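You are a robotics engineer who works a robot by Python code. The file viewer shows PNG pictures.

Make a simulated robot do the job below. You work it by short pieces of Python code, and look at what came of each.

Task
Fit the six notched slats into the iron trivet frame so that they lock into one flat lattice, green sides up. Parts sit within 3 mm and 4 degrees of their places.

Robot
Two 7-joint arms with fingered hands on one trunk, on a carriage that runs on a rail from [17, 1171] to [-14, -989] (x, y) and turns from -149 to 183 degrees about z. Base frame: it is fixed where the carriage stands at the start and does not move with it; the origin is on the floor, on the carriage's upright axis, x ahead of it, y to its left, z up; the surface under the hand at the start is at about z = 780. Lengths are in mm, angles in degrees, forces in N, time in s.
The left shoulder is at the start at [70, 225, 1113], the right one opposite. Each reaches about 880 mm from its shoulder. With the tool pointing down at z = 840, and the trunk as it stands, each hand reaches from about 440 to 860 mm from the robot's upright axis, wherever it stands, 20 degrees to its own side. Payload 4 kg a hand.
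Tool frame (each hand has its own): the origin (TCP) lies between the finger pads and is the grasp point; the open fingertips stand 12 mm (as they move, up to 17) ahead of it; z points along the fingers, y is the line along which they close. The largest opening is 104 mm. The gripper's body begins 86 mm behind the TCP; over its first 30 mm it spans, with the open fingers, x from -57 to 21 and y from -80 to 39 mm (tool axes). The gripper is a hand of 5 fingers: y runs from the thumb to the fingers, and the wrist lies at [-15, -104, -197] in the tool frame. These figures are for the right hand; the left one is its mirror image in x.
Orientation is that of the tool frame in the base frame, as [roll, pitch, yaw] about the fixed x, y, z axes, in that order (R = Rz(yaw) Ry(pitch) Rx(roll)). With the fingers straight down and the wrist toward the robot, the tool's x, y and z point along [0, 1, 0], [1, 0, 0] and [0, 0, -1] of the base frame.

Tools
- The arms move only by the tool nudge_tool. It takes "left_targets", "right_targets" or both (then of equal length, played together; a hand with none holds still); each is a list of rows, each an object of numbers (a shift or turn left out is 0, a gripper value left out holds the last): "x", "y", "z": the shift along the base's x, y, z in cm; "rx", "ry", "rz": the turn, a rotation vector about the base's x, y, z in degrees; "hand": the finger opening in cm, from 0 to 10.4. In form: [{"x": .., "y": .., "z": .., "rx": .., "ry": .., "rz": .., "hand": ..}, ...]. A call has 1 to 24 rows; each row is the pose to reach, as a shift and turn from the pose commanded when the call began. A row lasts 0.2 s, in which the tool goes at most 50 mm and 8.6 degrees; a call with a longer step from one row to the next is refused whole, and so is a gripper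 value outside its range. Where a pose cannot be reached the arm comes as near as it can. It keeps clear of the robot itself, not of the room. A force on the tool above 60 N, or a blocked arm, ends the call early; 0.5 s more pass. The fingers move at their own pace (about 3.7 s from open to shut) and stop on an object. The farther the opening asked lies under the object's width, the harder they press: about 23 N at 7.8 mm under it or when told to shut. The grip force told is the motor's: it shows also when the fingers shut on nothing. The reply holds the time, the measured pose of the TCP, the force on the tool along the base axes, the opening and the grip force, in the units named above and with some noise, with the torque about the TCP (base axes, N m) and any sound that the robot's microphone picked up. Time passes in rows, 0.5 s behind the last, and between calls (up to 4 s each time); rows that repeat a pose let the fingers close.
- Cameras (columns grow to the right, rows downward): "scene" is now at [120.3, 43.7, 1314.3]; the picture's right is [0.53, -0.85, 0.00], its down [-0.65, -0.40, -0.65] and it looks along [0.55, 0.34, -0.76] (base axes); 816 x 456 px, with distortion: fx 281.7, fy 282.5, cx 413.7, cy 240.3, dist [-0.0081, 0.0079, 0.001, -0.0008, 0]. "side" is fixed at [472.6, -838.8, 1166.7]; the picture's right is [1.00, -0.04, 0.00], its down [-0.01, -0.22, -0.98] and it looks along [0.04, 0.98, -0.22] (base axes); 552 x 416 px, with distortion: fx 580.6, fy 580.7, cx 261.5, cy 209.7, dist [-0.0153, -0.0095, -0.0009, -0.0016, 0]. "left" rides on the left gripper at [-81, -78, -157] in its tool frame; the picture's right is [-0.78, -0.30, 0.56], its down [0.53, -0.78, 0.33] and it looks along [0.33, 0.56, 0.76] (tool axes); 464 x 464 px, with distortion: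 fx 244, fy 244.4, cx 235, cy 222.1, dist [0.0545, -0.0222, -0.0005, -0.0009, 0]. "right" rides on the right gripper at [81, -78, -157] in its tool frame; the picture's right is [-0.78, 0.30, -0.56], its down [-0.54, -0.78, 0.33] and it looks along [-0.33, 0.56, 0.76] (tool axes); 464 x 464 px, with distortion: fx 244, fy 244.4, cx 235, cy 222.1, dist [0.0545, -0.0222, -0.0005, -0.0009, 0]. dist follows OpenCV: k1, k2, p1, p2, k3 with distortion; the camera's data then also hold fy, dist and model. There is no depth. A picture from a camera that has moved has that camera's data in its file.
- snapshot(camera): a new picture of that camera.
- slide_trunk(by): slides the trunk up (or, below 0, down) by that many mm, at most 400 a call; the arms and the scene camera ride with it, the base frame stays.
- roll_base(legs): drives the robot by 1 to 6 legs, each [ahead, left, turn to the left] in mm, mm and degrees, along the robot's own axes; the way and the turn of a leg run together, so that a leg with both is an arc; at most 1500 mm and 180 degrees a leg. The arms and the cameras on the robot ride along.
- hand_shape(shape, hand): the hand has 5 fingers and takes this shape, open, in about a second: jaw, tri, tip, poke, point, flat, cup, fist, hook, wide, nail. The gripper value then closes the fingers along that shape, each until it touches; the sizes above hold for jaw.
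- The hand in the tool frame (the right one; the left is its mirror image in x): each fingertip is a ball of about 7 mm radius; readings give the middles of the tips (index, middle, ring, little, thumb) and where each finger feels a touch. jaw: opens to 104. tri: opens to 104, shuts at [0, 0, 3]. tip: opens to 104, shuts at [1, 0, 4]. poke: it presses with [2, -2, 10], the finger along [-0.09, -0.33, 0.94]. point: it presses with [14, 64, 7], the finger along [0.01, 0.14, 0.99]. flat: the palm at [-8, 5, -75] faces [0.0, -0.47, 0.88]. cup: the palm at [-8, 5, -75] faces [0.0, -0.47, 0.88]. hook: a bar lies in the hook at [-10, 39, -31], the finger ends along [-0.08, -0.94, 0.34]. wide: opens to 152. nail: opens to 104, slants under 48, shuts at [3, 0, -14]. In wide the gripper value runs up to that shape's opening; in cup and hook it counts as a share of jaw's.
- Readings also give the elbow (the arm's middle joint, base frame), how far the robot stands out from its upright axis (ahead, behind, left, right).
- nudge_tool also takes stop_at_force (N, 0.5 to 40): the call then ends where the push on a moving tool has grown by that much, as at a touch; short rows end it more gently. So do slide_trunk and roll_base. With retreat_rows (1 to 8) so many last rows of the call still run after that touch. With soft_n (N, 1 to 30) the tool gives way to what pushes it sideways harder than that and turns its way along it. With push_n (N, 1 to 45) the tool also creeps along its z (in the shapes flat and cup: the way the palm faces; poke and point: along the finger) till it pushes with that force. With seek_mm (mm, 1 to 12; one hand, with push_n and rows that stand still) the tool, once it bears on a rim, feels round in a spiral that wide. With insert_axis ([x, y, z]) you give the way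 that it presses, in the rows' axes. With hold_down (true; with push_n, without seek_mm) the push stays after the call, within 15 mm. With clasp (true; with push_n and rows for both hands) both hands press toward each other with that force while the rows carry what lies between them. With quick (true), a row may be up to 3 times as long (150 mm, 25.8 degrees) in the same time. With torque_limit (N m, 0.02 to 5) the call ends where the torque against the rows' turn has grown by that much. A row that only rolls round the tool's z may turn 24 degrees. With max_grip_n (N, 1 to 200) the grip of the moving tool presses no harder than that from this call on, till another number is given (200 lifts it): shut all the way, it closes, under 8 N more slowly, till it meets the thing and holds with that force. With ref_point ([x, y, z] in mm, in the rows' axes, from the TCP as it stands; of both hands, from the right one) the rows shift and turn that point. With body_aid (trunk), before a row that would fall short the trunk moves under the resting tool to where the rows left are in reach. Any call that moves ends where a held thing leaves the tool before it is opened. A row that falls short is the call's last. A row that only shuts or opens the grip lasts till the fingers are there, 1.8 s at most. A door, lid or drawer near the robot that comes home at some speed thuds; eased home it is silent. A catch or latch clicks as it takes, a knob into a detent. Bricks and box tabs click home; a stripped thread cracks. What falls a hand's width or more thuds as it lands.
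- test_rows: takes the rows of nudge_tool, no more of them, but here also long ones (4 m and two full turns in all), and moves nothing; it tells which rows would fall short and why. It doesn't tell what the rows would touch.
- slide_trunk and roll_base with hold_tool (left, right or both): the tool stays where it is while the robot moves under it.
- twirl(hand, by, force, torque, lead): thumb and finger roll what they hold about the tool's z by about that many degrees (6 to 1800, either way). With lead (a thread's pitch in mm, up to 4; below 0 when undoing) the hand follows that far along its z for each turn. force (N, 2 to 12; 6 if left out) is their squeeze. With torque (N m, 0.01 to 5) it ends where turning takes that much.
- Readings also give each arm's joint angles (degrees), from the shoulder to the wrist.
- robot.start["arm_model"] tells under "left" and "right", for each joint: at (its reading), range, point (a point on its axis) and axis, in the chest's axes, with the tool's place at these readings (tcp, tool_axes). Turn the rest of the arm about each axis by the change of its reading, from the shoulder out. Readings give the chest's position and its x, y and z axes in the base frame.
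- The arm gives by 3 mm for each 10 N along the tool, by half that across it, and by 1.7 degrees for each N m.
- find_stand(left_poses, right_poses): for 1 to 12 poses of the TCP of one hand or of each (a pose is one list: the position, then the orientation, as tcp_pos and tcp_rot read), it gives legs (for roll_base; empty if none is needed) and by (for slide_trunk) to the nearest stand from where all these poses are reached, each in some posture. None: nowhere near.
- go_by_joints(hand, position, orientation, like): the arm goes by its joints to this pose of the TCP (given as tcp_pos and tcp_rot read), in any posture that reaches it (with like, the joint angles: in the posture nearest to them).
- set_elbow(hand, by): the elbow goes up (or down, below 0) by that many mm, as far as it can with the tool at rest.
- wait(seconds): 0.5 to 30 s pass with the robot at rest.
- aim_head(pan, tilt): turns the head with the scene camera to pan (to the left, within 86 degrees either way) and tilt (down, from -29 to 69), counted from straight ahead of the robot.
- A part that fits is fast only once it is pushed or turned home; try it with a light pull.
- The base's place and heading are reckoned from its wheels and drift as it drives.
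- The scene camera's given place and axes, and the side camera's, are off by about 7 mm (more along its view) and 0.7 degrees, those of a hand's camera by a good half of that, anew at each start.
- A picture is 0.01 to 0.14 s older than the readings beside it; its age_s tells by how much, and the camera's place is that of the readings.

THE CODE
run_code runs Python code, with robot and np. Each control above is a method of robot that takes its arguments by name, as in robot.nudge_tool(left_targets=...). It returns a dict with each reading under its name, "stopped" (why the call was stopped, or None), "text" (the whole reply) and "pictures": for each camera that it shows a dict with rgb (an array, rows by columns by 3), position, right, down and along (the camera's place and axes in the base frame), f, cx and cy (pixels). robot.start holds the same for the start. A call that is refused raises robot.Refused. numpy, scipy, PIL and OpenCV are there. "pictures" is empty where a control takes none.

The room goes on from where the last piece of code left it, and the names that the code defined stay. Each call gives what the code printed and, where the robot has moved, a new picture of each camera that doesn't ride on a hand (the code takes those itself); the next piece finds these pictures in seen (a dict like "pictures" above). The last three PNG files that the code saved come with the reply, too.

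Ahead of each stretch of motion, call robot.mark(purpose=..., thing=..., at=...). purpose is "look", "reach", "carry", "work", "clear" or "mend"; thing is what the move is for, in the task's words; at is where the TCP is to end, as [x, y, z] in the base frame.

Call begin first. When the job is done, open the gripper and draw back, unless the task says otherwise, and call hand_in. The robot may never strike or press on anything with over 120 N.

Request:
begin()

```text
The code runs in /workdir/runs/start0.
time_s: 0.0
left_tcp_pos: [355.8, 447.2, 1002.5]
left_tcp_rot: [180.0, -0.1, 89.9]
left_contact_force: [0.0, 0.5, 0.4]
left_torque: [-0.04, -0.03, -0.04]
left_grip_width: 103.4
left_grip_force: 0.0
left_shape: jaw
left_fingertips: [[-5.9, 57.7, 3.2], [11.1, 58.5, 3.9], [28.3, 59.9, -0.3], [43.3, 57.0, -18.9], [0.5, -59.6, 2.3]]
left_joint angles: [-29.6, 64.9, 65.5, 131.0, 80.7, -94.0, 17.6]
left_elbow: [15.4, 543.2, 998.1]
right_tcp_pos: [544.6, 64.4, 1023.0]
right_tcp_rot: [180.0, 0.1, 89.9]
right_contact_force: [-0.2, 0.1, 0.6]
right_torque: [0.02, 0.01, 0.0]
right_grip_width: 103.5
right_grip_force: 0.1
right_shape: jaw
right_fingertips: [[6.2, 58.1, 2.9], [-11.1, 59.6, 4.4], [-27.9, 59.1, 0.2], [-43.2, 56.8, -18.2], [0.6, -59.3, 1.7]]
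right_joint angles: [102.3, 10.4, -85.5, 95.4, -114.1, 91.9, -96.4]
right_elbow: [400.6, -264.7, 1187.0]
trunk travel left (down, up): [-608.0, 332.0]
robot x, y, heading: [1.7, 0.9, 0.2]
stands out: [621.0, 228.0, 1393.0, 1210.0]
chest position: [0.6, -0.4, 1112.8]
chest axes: [[1.0, 0.0, 0.0], [0.0, 1.0, 0.0], [0.0, 0.0, 1.0]]
head pan, tilt: [31.8, 49.5]
at 0 s; pictures: scene, side
```

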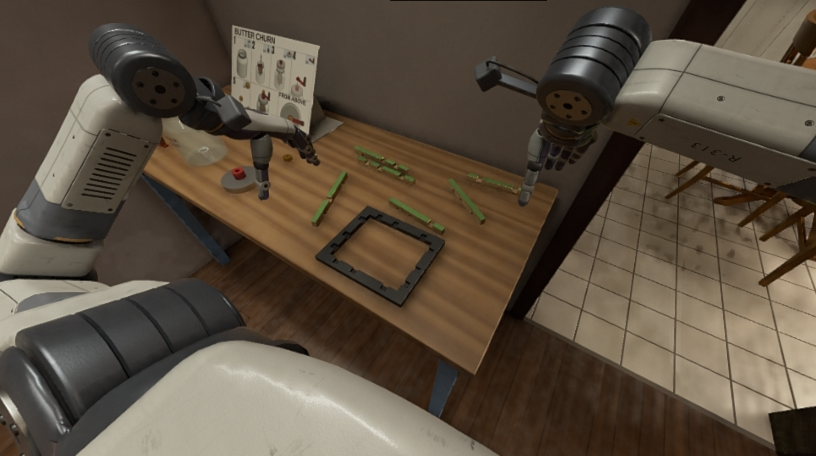

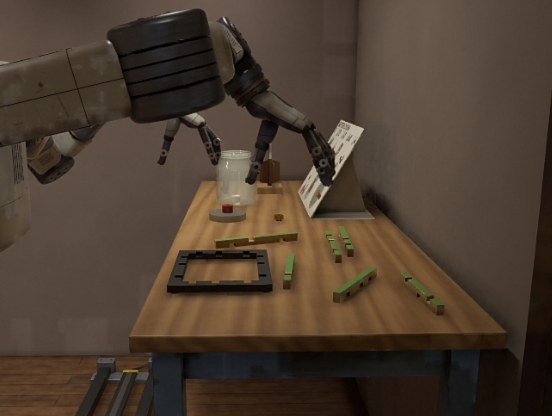

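```python
from PIL import Image
import cv2, json
print({k:(v if k not in ('pictures','text') else None) for k,v in robot.start.items()})
P=robot.start['pictures']
for k,v in P.items(): print(k,{a:b for a,b in v.items() if a!='rgb'})
def crop(p,box,s,name):
    im=Image.fromarray(p['rgb']).crop(box); im=im.resize((im.width*s,im.height*s),Image.BICUBIC); im.save(name)
crop(P['scene'],(290,120,560,320),5,'a.png')
crop(P['side'],(150,200,470,330),4,'b.png')
l=robot.snapshot(camera='left'); r=robot.snapshot(camera='right')
print(l.keys(), l['text'])
Image.fromarray(np.hstack([l['pictures']['left']['rgb'],r['pictures']['right']['rgb']])).resize((1856,928),Image.BICUBIC).save('c.png')
```

```text
{'stopped': None, 'text': None, 'time_s': 0.0, 'left_tcp_pos': [355.8, 447.2, 1002.5], 'left_tcp_rot': [180.0, -0.1, 89.9], 'left_contact_force': [0.0, 0.5, 0.4], 'left_torque': [-0.04, -0.03, -0.04], 'left_grip_width': 103.4, 'left_grip_force': 0.0, 'left_shape': 'jaw', 'left_fingertips': [[-5.9, 57.7, 3.2], [11.1, 58.5, 3.9], [28.3, 59.9, -0.3], [43.3, 57.0, -18.9], [0.5, -59.6, 2.3]], 'left_joint angles': [-29.6, 64.9, 65.5, 131.0, 80.7, -94.0, 17.6], 'left_elbow': [15.4, 543.2, 998.1], 'right_tcp_pos': [544.6, 64.4, 1023.0], 'right_tcp_rot': [180.0, 0.1, 89.9], 'right_contact_force': [-0.2, 0.1, 0.6], 'right_torque': [0.02, 0.01, 0.0], 'right_grip_width': 103.5, 'right_grip_force': 0.1, 'right_shape': 'jaw', 'right_fingertips': [[6.2, 58.1, 2.9], [-11.1, 59.6, 4.4], [-27.9, 59.1, 0.2], [-43.2, 56.8, -18.2], [0.6, -59.3, 1.7]], 'right_joint angles': [102.3, 10.4, -85.5, 95.4, -114.1, 91.9, -96.4], 'right_elbow': [400.6, -264.7, 1187.0], 'trunk travel left (down, up)': [-608.0, 332.0], 'robot x, y, heading': [1.7, 0.9, 0.2], 'stands out': [621.0, 228.0, 1393.0, 1210.0], 'chest position':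 [0.6, -0.4, 1112.8], 'chest axes': [[1.0, 0.0, 0.0], [0.0, 1.0, 0.0], [0.0, 0.0, 1.0]], 'head pan, tilt': [31.8, 49.5], 'pictures': None, 'arm_model': {'left': {'at': [-29.61, 64.87, 65.5, 130.99, 80.66, -94.02, 17.59], 'range': [[-66.0, 170.0], [-23.0, 147.0], [-147.0, 147.0], [2.0, 144.0], [-164.0, 164.0], [-115.0, 115.0], [-172.0, 172.0]], 'point': [[70.0, 155.0, 0.0], [70.0, 225.0, 0.0], [48.6, 317.3, -37.7], [14.0, 540.5, -115.3], [94.3, 528.3, -49.8], [250.3, 462.6, 86.9], [283.4, 462.6, 42.9]], 'axis': [[0.0, -1.0, 0.0], [0.8694, 0.0, -0.4941], [0.2098, -0.9053, 0.3692], [0.6057, -0.1761, -0.776], [-0.717, 0.3022, -0.6282], [-0.2423, -0.953, -0.1819], [-0.6018, 0.0006, 0.7986]], 'slides': [False, False, False, False, False, False, False], 'tcp': [354.8, 447.5, -110.4], 'tool_axes': [[0.0009, 1.0, 0.0], [1.0, -0.0009, 0.0], [0.0, 0.0, -1.0]]}, 'right': {'at': [102.31, 10.35, -85.54, 95.37, -114.15, 91.94, -96.38], 'range': [[-66.0, 170.0], [-23.0, 147.0], [-147.0, 147.0], [2.0, 144.0], [-164.0, 164.0], [-115.0, 115.0], [-172.0, 172.0]], 'point': [[70.0, -155.0, 0.0], [70.0, -225.0, 0.0], [168.0, -243.3, 21.4], [399.9, -266.5, 73.6], [426.3, -166.5, 87.6], [441.1, 49.6, 108.0], [474.1, 49.6, 64.1]], 'axis': [[0.0, -1.0, 0.0], [0.2132, 0.0, -0.977], [0.9611, -0.1797, 0.2097], [-0.2262, -0.0765, 0.9711], [0.0678, 0.9933, 0.094], [-0.7942, 0.1108, -0.5975], [0.6012, 0.0004, -0.7991]], 'slides': [False, False, False, False, False, False, False], 'tcp': [545.4, 64.7, -89.3], 'tool_axes': [[-0.0005, 1.0, 0.0002], [1.0, 0.0005, -0.0007], [-0.0007, 0.0002, -1.0]]}}}
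scene {'position': array([ 120.3,   43.7, 1314.3]), 'right': array([ 0.5273, -0.8497,  0.    ]), 'down': array([-0.6461, -0.401 , -0.6494]), 'along': array([ 0.5518,  0.3424, -0.7604]), 'f': 281.7, 'cx': 413.7, 'cy': 240.3, 'fy': 282.5, 'dist': array([-0.0081,  0.0079,  0.001 , -0.0008,  0.    ]), 'model': 'radial', 'age_s': 0.039}
right {'position': array([ 466.8,  145.5, 1180.7]), 'right': array([ 0.297 , -0.7763,  0.556 ]), 'down': array([-0.7776, -0.5346, -0.3309]), 'along': array([ 0.5542, -0.3341, -0.7624]), 'f': 244.0, 'cx': 235.0, 'cy': 222.1, 'fy': 244.4, 'dist': array([ 0.0545, -0.0222, -0.0005, -0.0009,  0.    ]), 'model': 'radial', 'age_s': 0.033}
left {'position': array([ 277.5,  366.2, 1157.6]), 'right': array([-0.2968, -0.7758, -0.5569]), 'down': array([-0.7765,  0.5354, -0.332 ]), 'along': array([ 0.5558,  0.3339, -0.7614]), 'f': 244.0, 'cx': 235.0, 'cy': 222.1, 'fy': 244.4, 'dist': array([ 0.0545, -0.0222, -0.0005, -0.0009,  0.    ]), 'model': 'radial', 'age_s': 0.039}
side {'position': array([ 472.6, -838.8, 1166.7]), 'right': array([ 0.9993, -0.0361,  0.    ]), 'down': array([-0.0078, -0.2172, -0.9761]), 'along': array([ 0.0352,  0.9755, -0.2173]), 'f': 580.6, 'cx': 261.5, 'cy': 209.7, 'fy': 580.7, 'dist': array([-0.0153, -0.0095, -0.0009, -0.0016,  0.    ]), 'model': 'radial', 'age_s': 0.026}
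dict_keys(['stopped', 'text', 'taken', 'pictures']) taken
at 0 s; pictures: a.png, b.png, c.png
```

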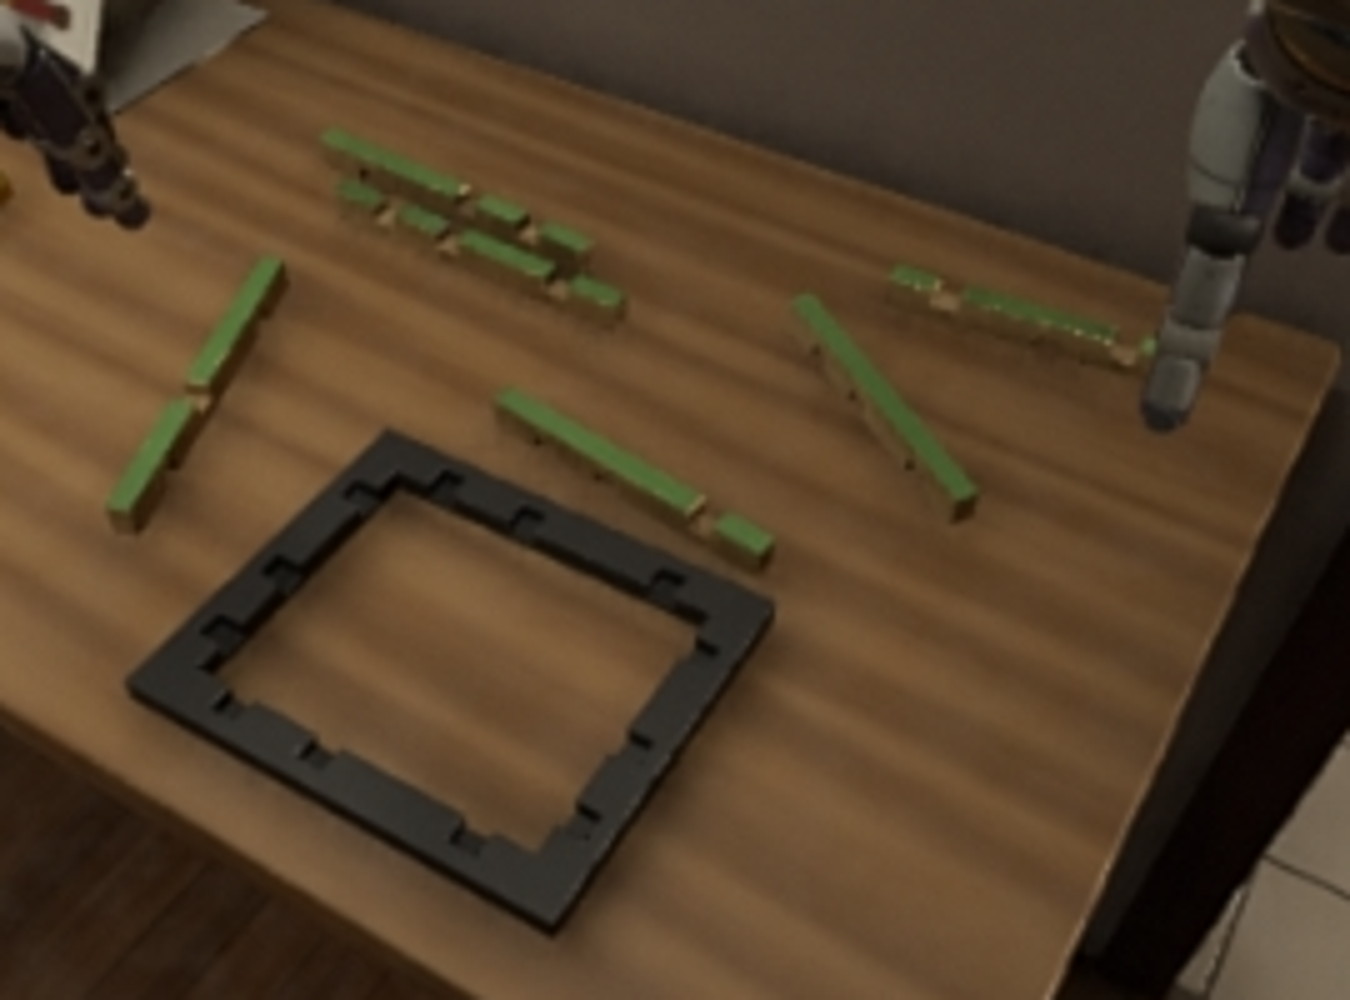

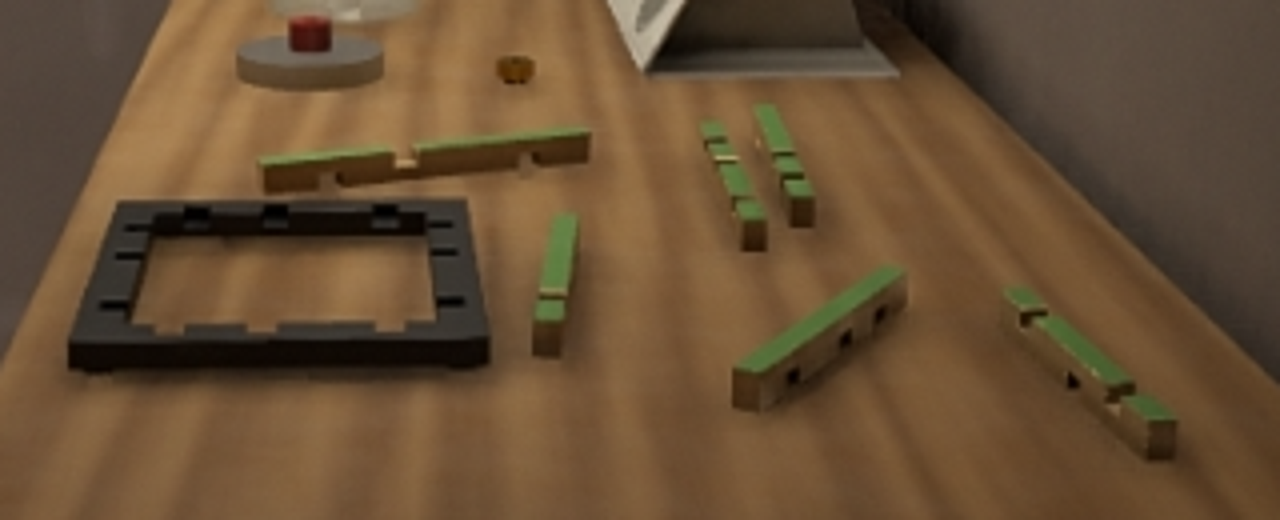

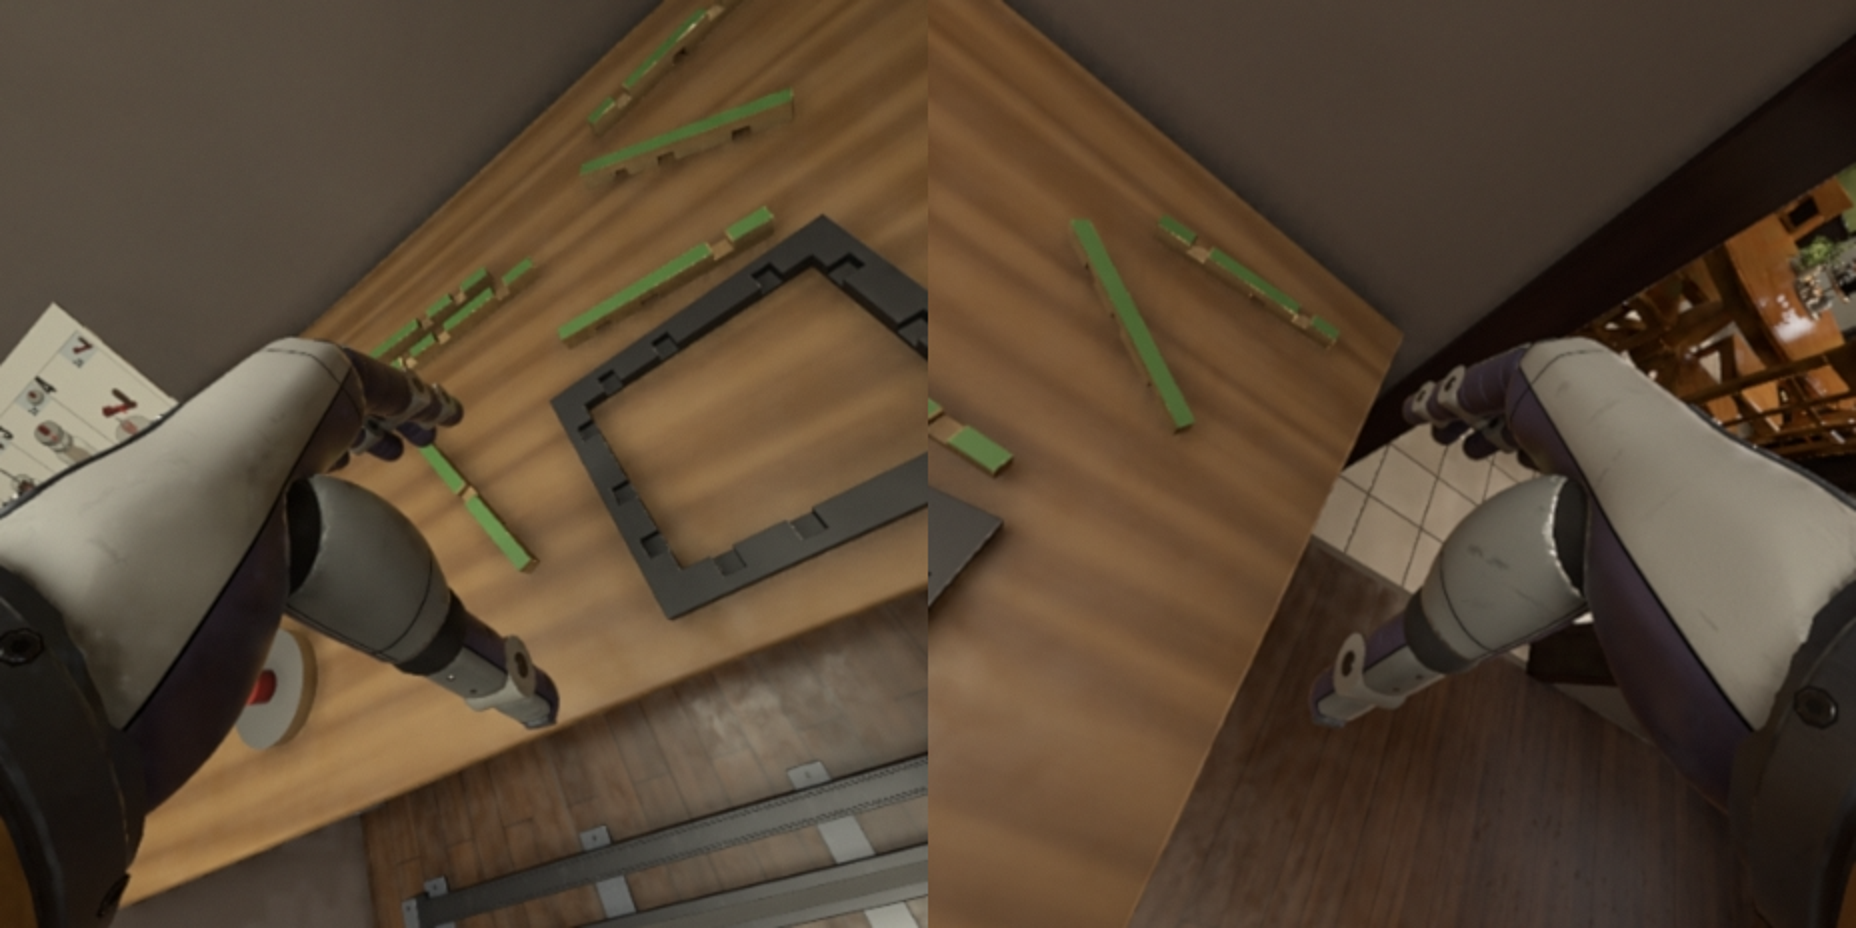

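```python
from scipy.spatial.transform import Rotation as Rot
from scipy.optimize import least_squares
import pickle
def snap(cam,n=6):
    ps=[robot.snapshot(camera=cam)['pictures'][cam] for _ in range(n)]
    p=dict(ps[-1]); p['rgbf']=np.mean([q['rgb'].astype(np.float32) for q in ps],0); p['rgb']=np.clip(p['rgbf']+.5,0,255).astype(np.uint8)
    for k in ('position','right','down','along'): p[k]=np.mean([q[k] for q in ps],0)
    p['sd']=np.std([q['position'] for q in ps],0)
    return p
def camR(p):
    R=np.array([p['right'],p['down'],p['along']]); u,s,v=np.linalg.svd(R); return u@v
def proj(p,X):
    X=np.asarray(X,float); c=(X-p['position'])@camR(p).T
    x=c[...,0]/c[...,2]; y=c[...,1]/c[...,2]; k1,k2,p1,p2,k3=p['dist']; r2=x*x+y*y
    d=1+k1*r2+k2*r2*r2+k3*r2**3
    return np.stack([p['f']*(x*d+2*p1*x*y+p2*(r2+2*x*x))+p['cx'],p['fy']*(y*d+p1*(r2+2*y*y)+2*p2*x*y)+p['cy']],-1)
def ray(p,uv):
    uv=np.asarray(uv,float).reshape(-1,1,2); K=np.array([[p['f'],0,p['cx']],[0,p['fy'],p['cy']],[0,0,1]])
    n=cv2.undistortPoints(uv,K,np.array(p['dist'],float)).reshape(-1,2)
    d=np.c_[n,np.ones(len(n))]@camR(p); return d/np.linalg.norm(d,axis=1,keepdims=True)
def back(p,uv,z):
    d=ray(p,uv); return p['position']+d*((z-p['position'][2])/d[:,2])[:,None]
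def tri(obs):
    A=np.zeros((3,3));b=np.zeros(3)
    for p,uv in obs:
        d=ray(p,uv)[0]; M=np.eye(3)-np.outer(d,d); A+=M; b+=M@p['position']
    X=np.linalg.solve(A,b); return X,[np.round(proj(p,X)-uv,1) for p,uv in obs]
def topview(p,z,x0,x1,y0,y1,s=3,grid=20,gain=1.4):
    # up = +x, left = +y
    xs=x1-(np.arange(int((x1-x0)*s))+.5)/s; ys=y1-(np.arange(int((y1-y0)*s))+.5)/s
    X=np.stack(list(np.meshgrid(xs,ys,indexing='ij'))+[np.full((len(xs),len(ys)),z)],-1)
    uv=proj(p,X).astype(np.float32)
    im=cv2.remap(p.get('rgbf',p['rgb']).astype(np.float32),uv[...,0],uv[...,1],cv2.INTER_CUBIC)
    im=np.clip(im*gain,0,255).astype(np.uint8)
    if grid:
        for x in range(int(np.ceil(x0/grid))*grid,int(x1),grid):
            cv2.putText(im,str(x),(0,int((x1-x)*s)+4),0,.4,(255,255,255),1)
            for y in range(int(np.ceil(y0/grid))*grid,int(y1),grid):
                cv2.circle(im,(int((y1-y)*s),int((x1-x)*s)),1,(0,255,255),-1)
        for y in range(int(np.ceil(y0/grid))*grid,int(y1),grid):
            cv2.putText(im,str(y),(int((y1-y)*s)-12,12),0,.4,(255,255,255),1)
    return im
def save(im,n): Image.fromarray(im).save(n)
S0={c:snap(c,10) for c in ('scene','side','left','right')}
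for c in S0: print(c,S0[c]['position'],S0[c]['sd'])
save(topview(S0['scene'],795,320,780,40,540),'a.png')
save(topview(S0['left'],795,320,780,40,540),'b.png')
save(topview(S0['side'],795,320,780,40,540),'c.png')
```

```text
scene [ 120.3   43.7 1314.3] [1.42108547e-14 7.10542736e-15 2.27373675e-13]
side [ 472.6 -838.8 1166.7] [0.00000000e+00 0.00000000e+00 2.27373675e-13]
left [ 277.5  366.2 1157.6] [0.00000000e+00 5.68434189e-14 2.27373675e-13]
right [ 466.8  145.5 1180.7] [5.68434189e-14 0.00000000e+00 2.27373675e-13]
at 0 s; pictures: a.png, b.png, c.png
```

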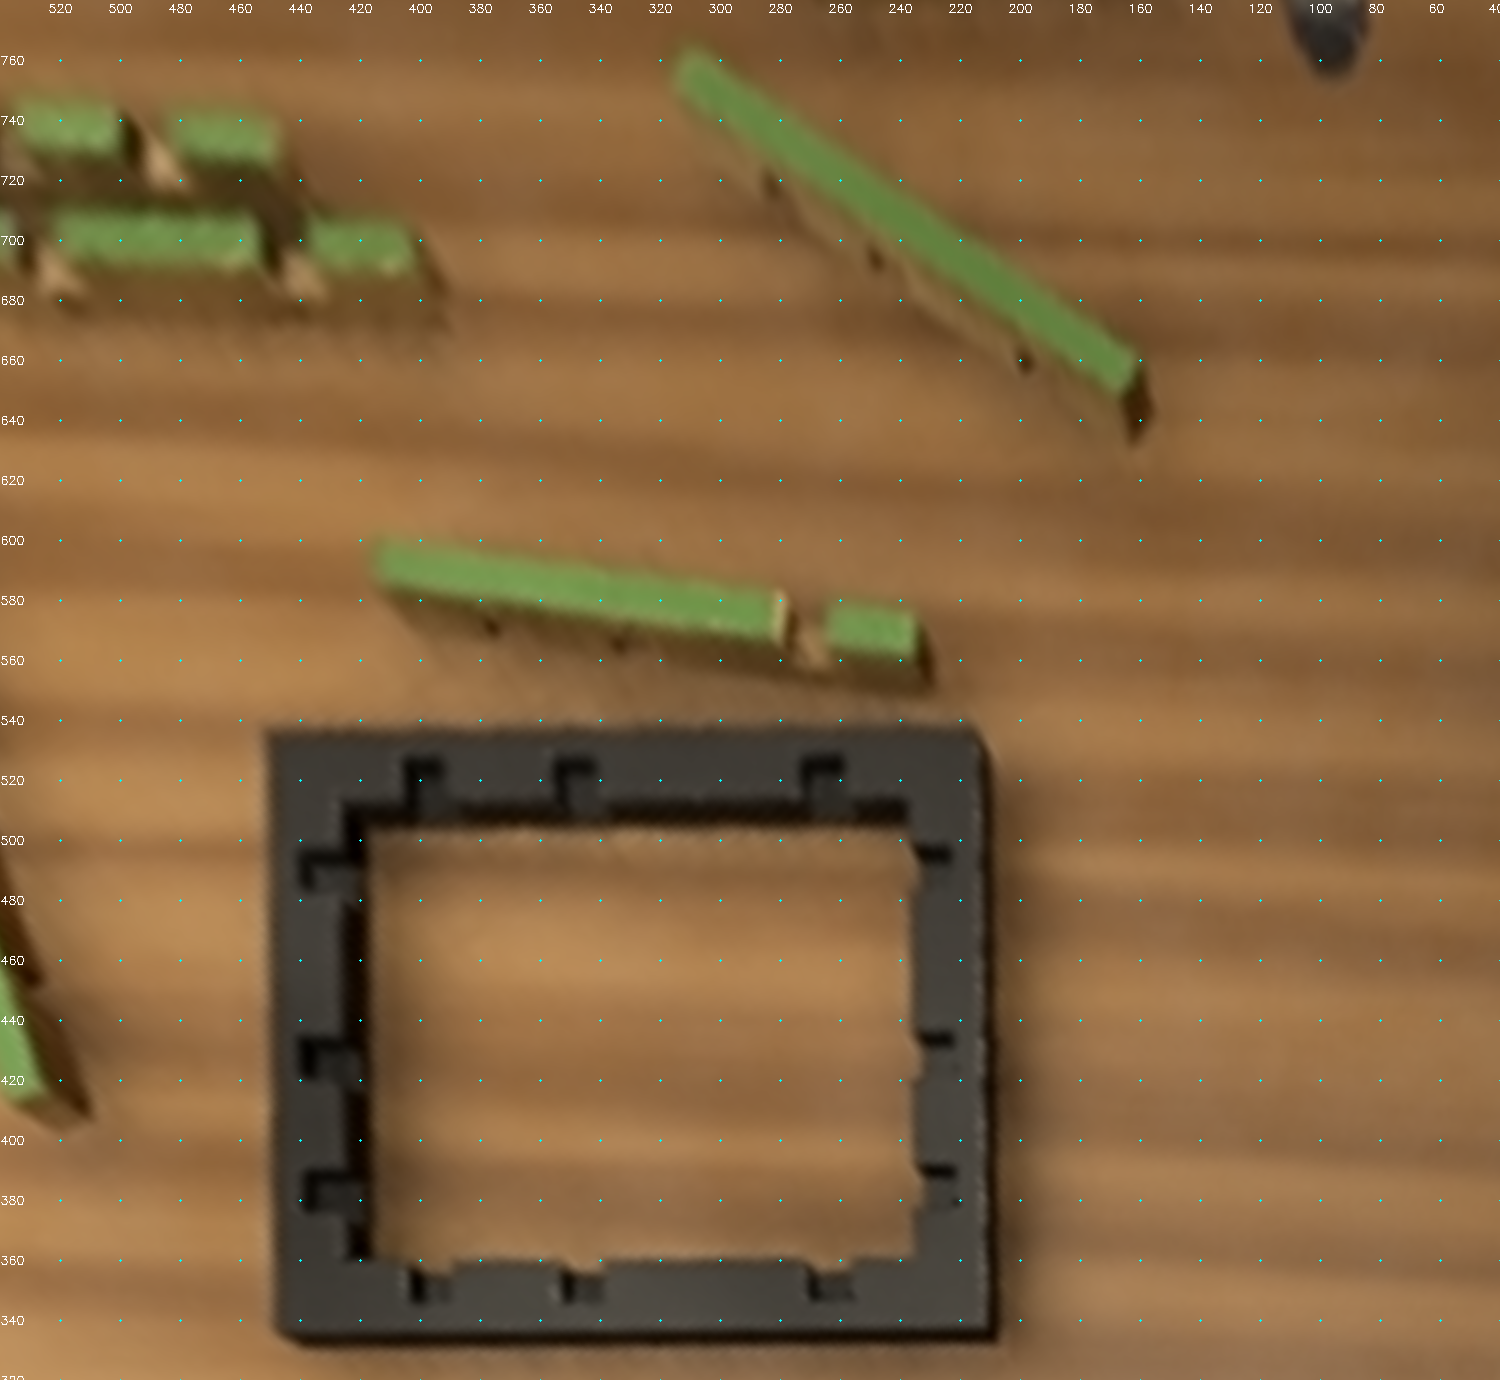

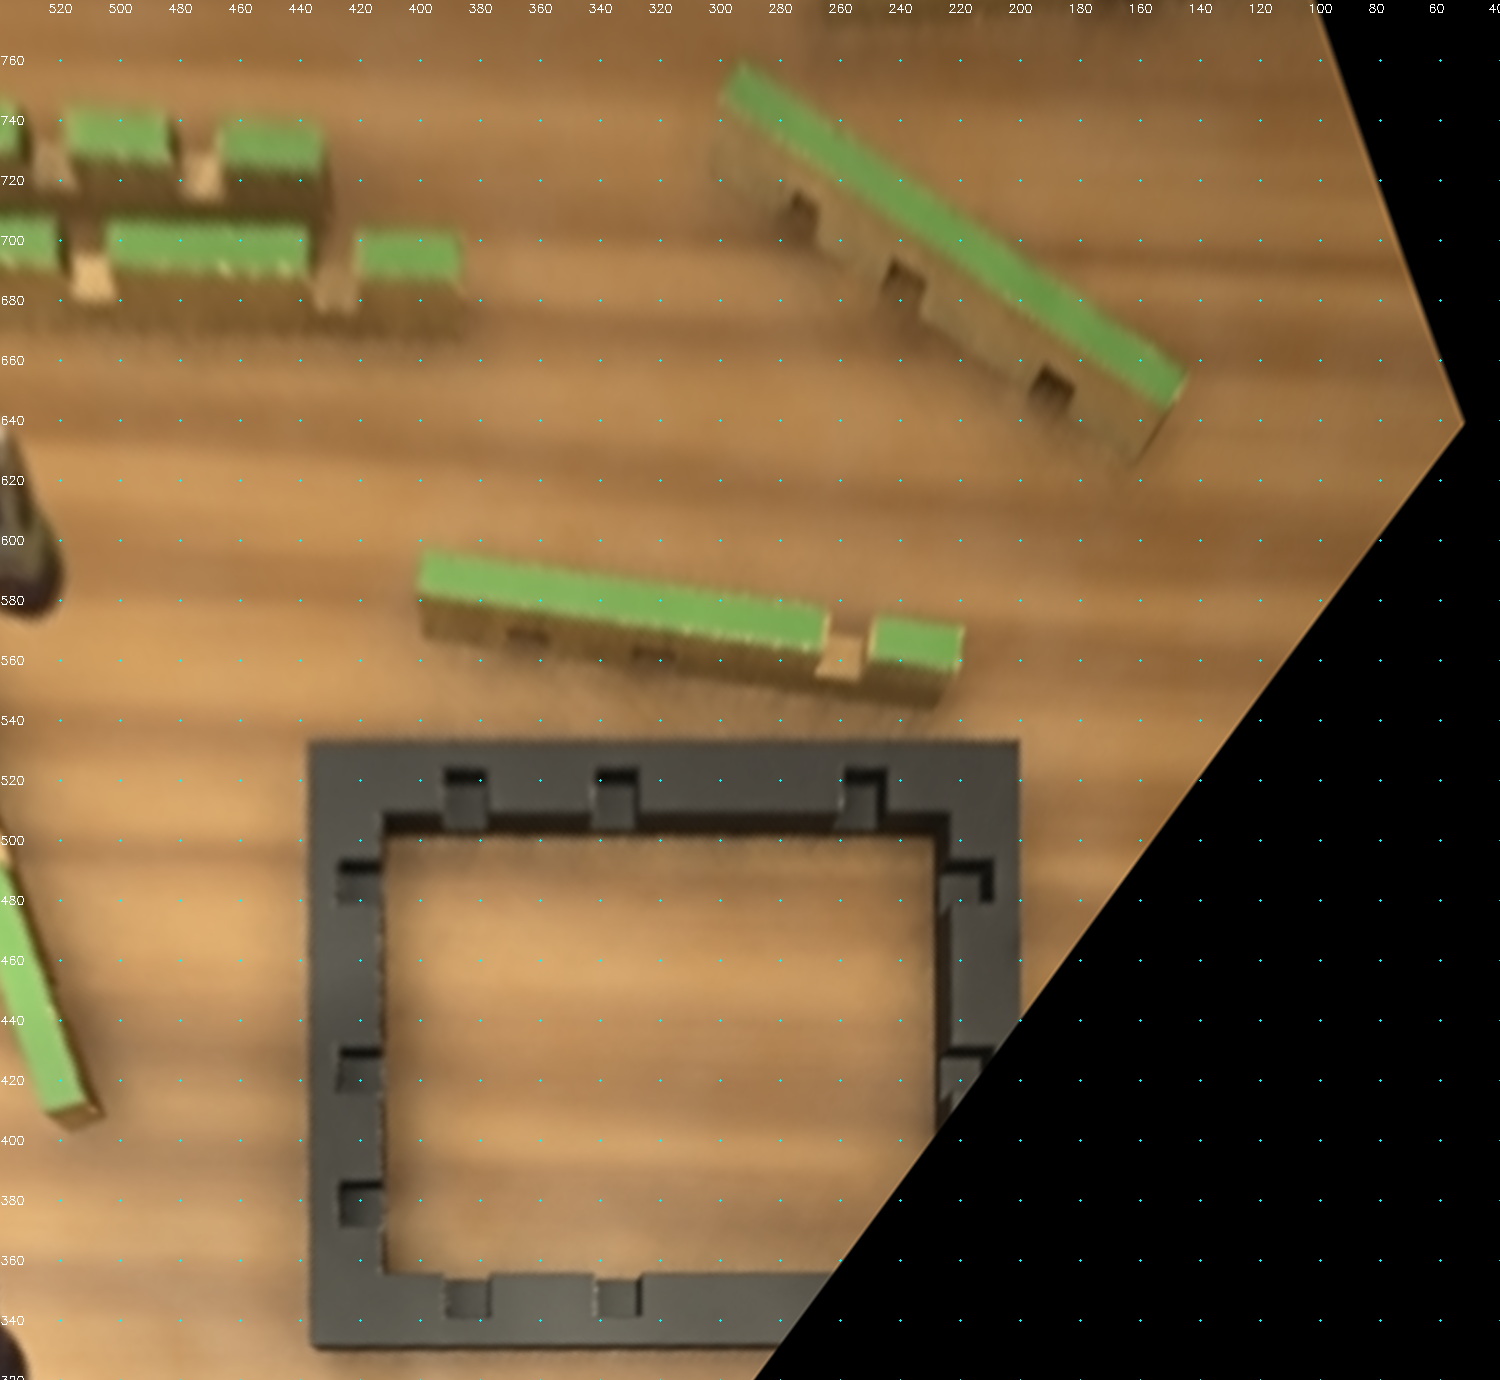

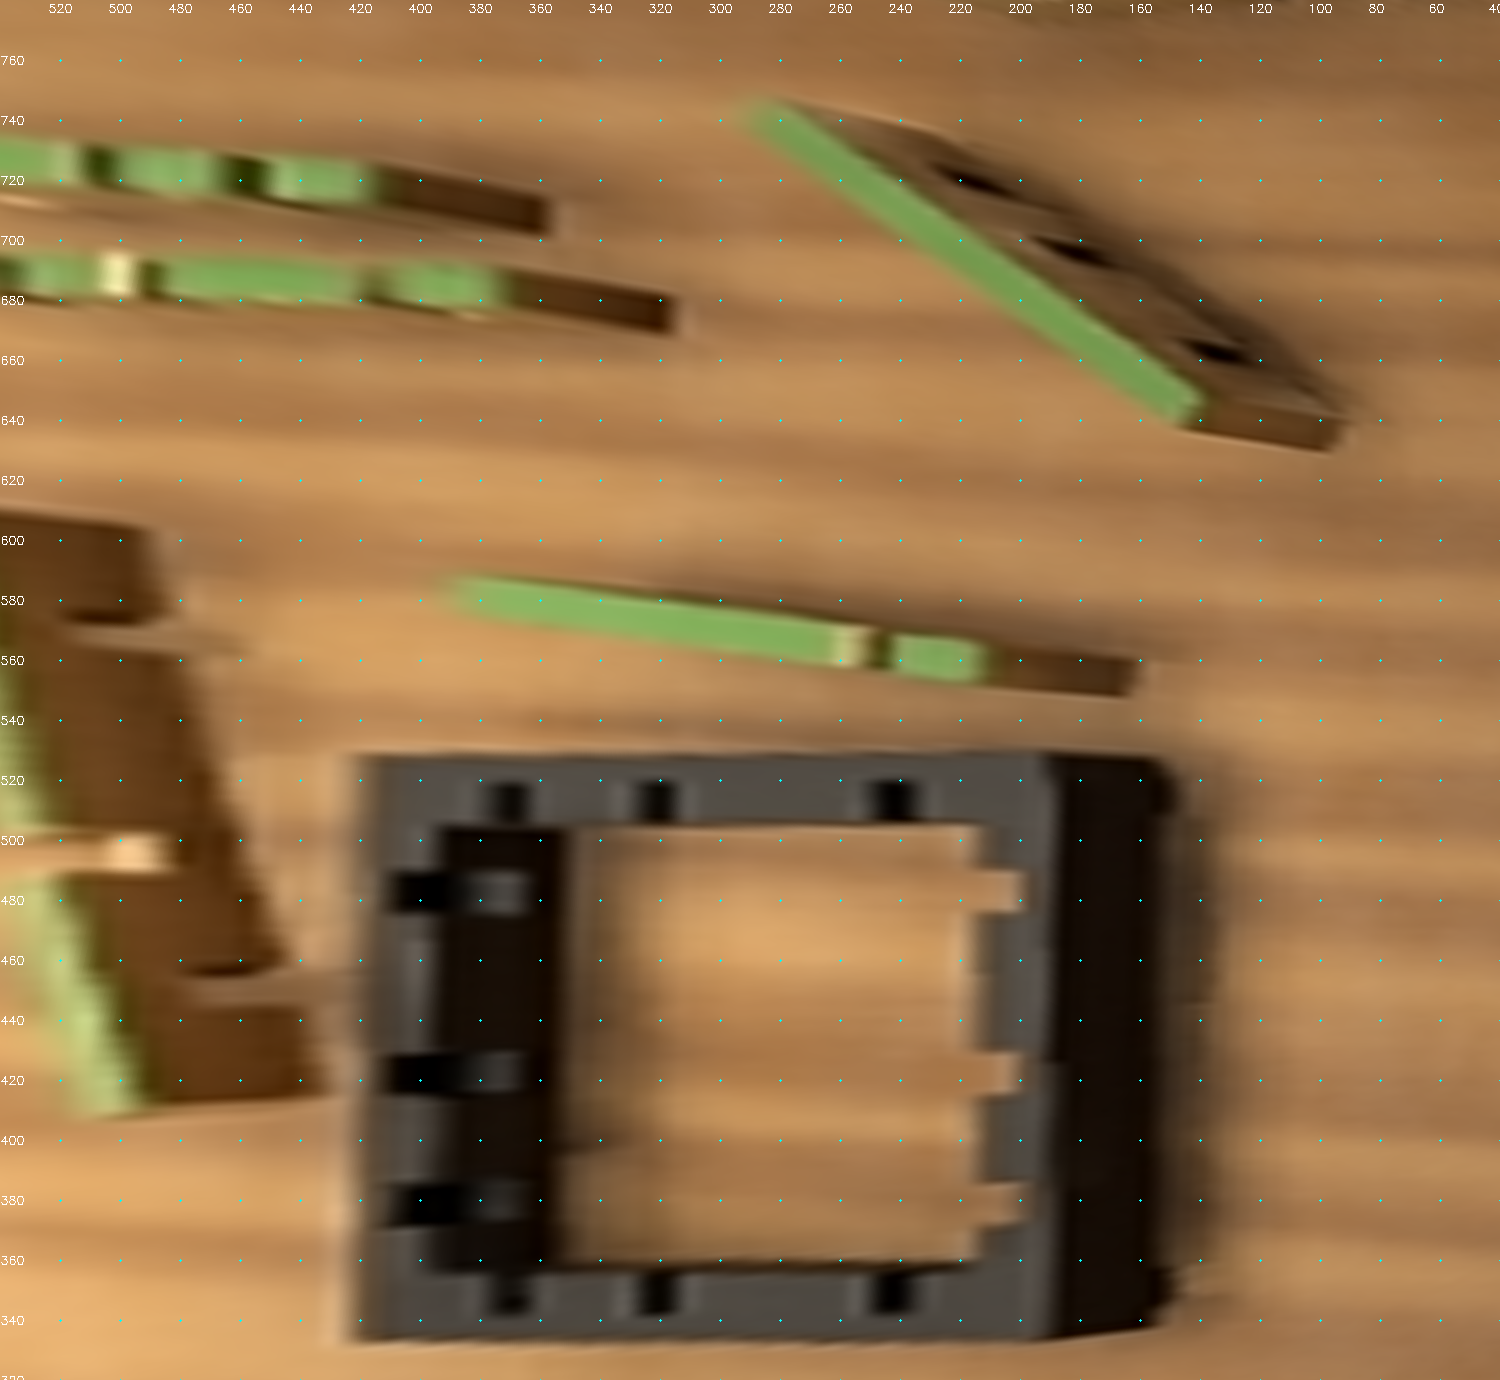

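```python
save(topview(S0['scene'],798,320,880,40,700,s=2),'a.png')
save(topview(S0['left'],798,320,880,40,700,s=2),'b.png')
save(topview(S0['right'],798,480,880,0,400,s=3),'c.png')
```

```text
at 0 s; pictures: a.png, b.png, c.png
```

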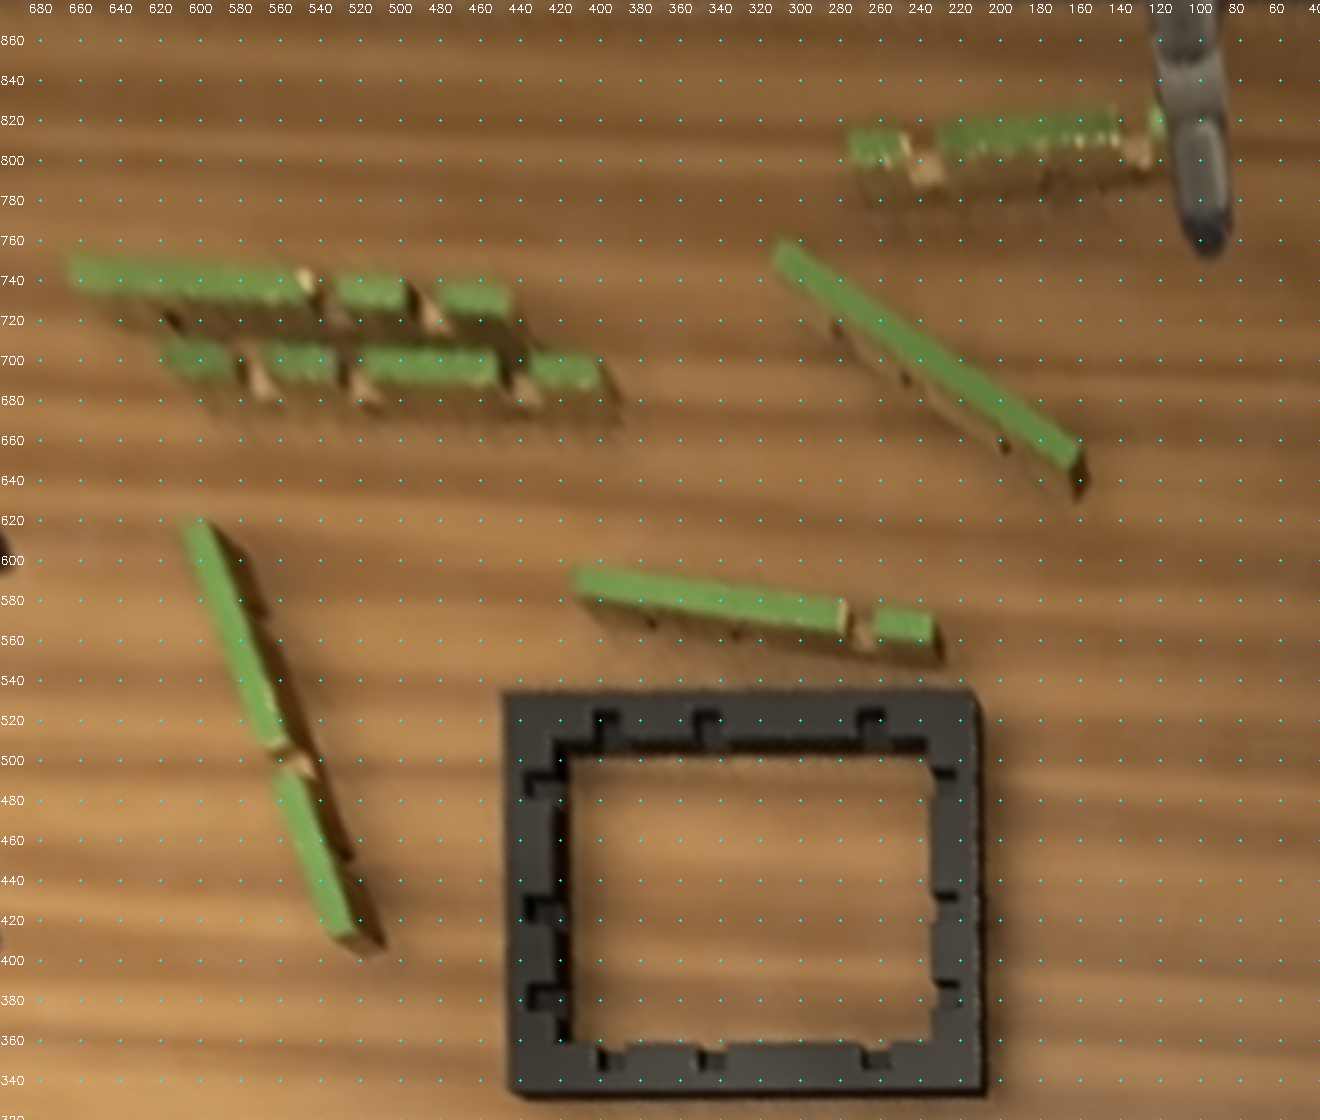

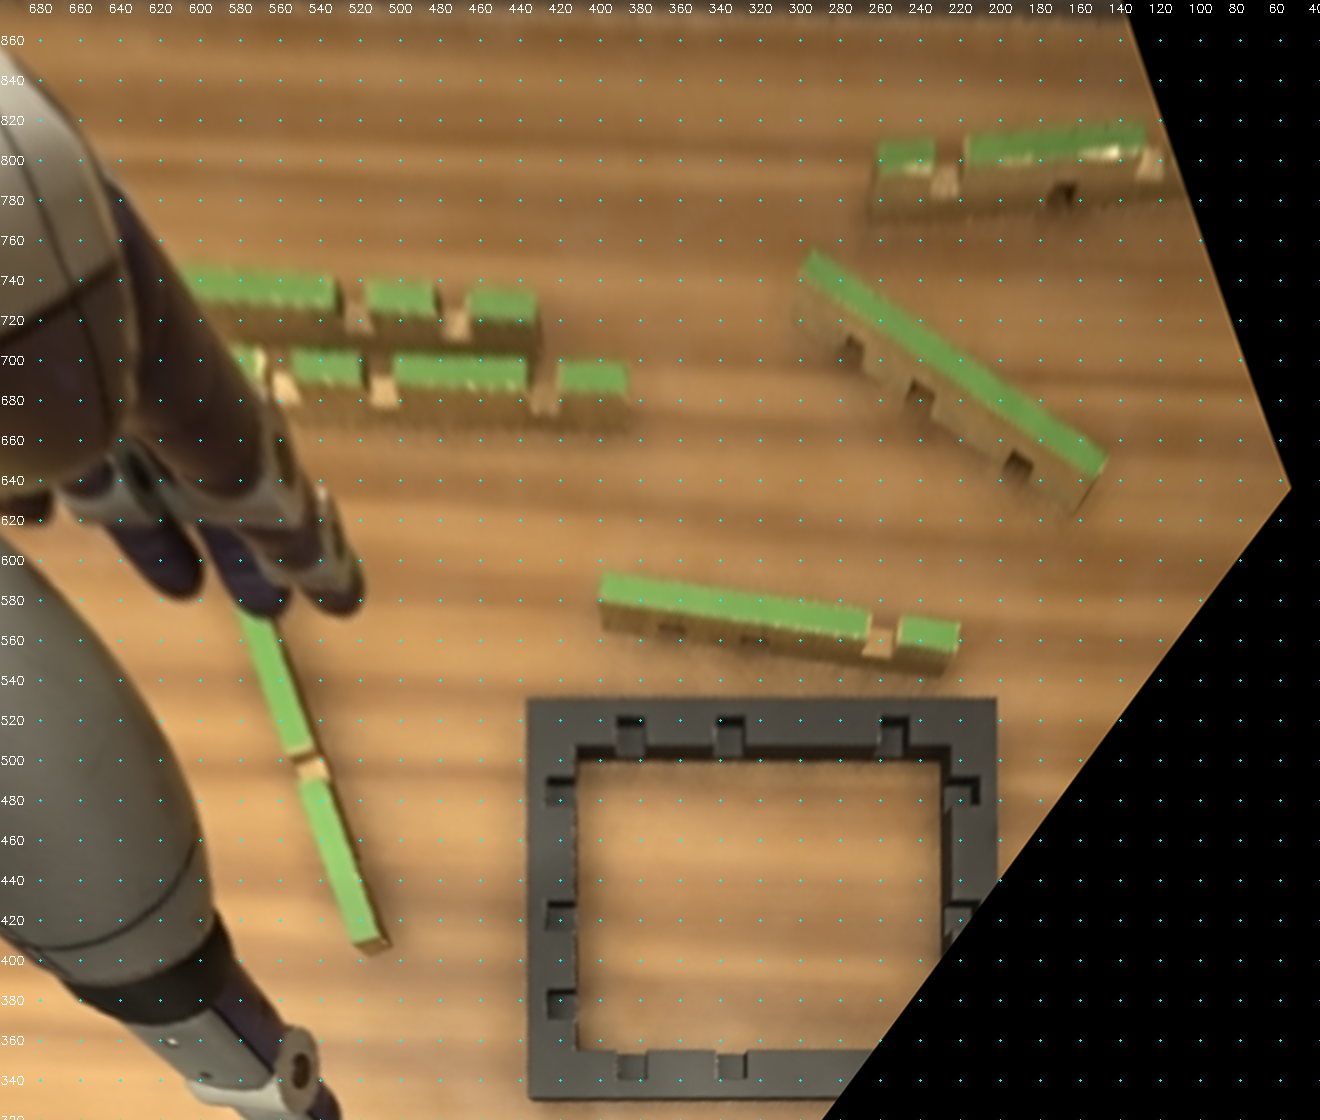

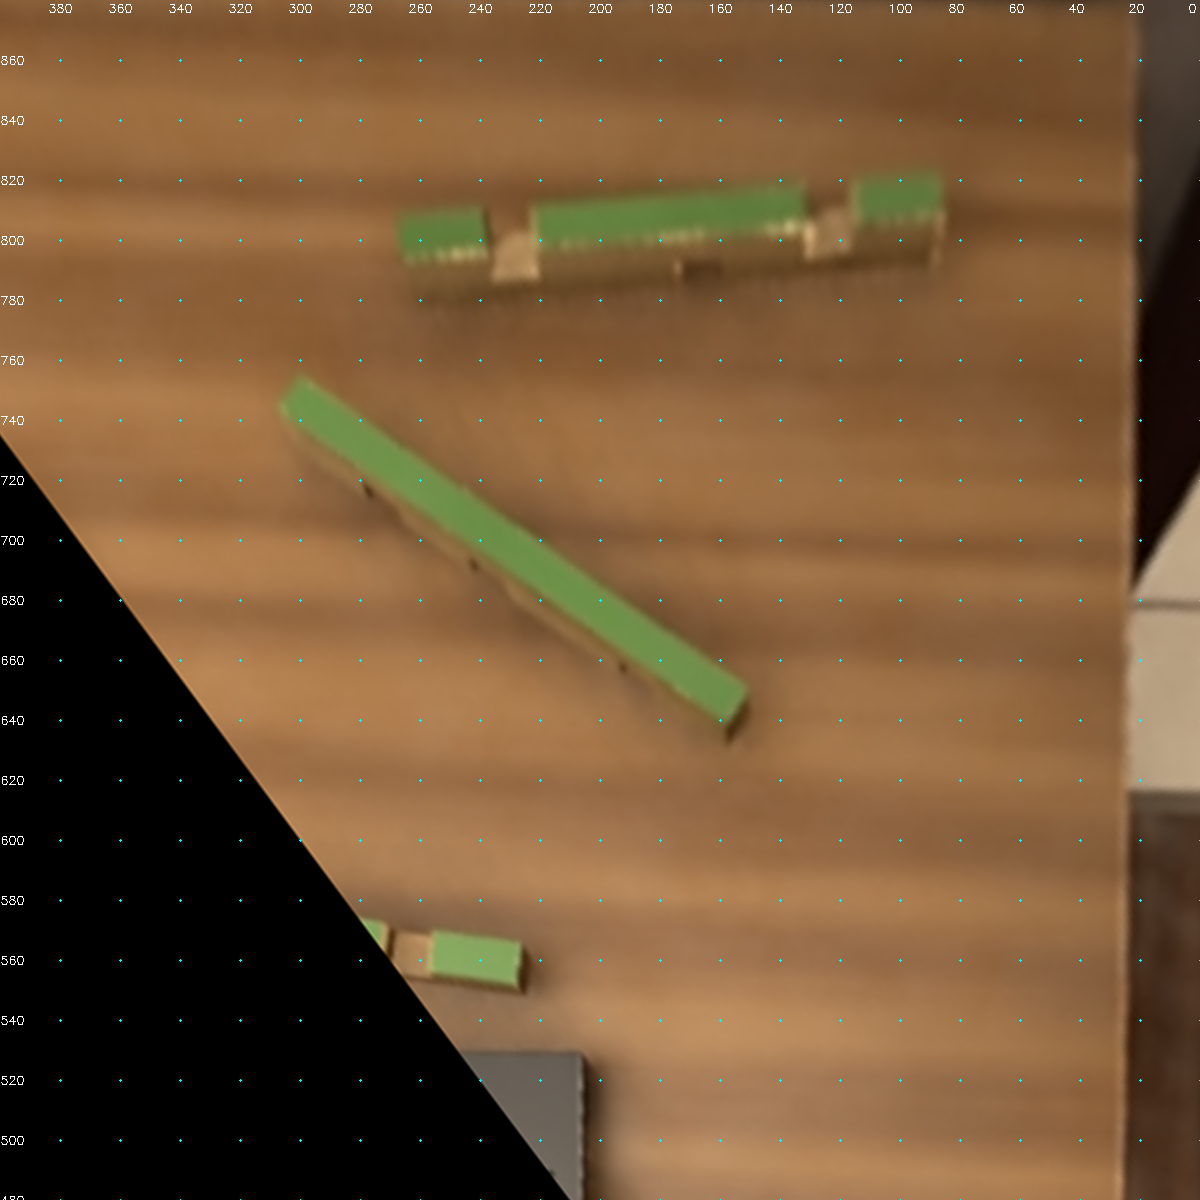

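```python
def zoom(p,box,s,gain=1.4,gamma=1.0):
    x0,y0,x1,y1=box
    im=p.get('rgbf',p['rgb']).astype(np.float32)[y0:y1,x0:x1]
    im=cv2.resize(im,None,fx=s,fy=s,interpolation=cv2.INTER_CUBIC)
    return np.ascontiguousarray((np.clip(im*gain/255,0,1)**gamma*255).astype(np.uint8))
save(zoom(S0['side'],(160,225,310,305),10,gamma=.7),'a.png')
save(zoom(S0['side'],(315,220,455,320),10,gamma=.8),'b.png')
save(zoom(S0['left'],(265,30,464,320),5,gamma=.8),'c.png')
```

```text
at 0 s; pictures: a.png, b.png, c.png
```

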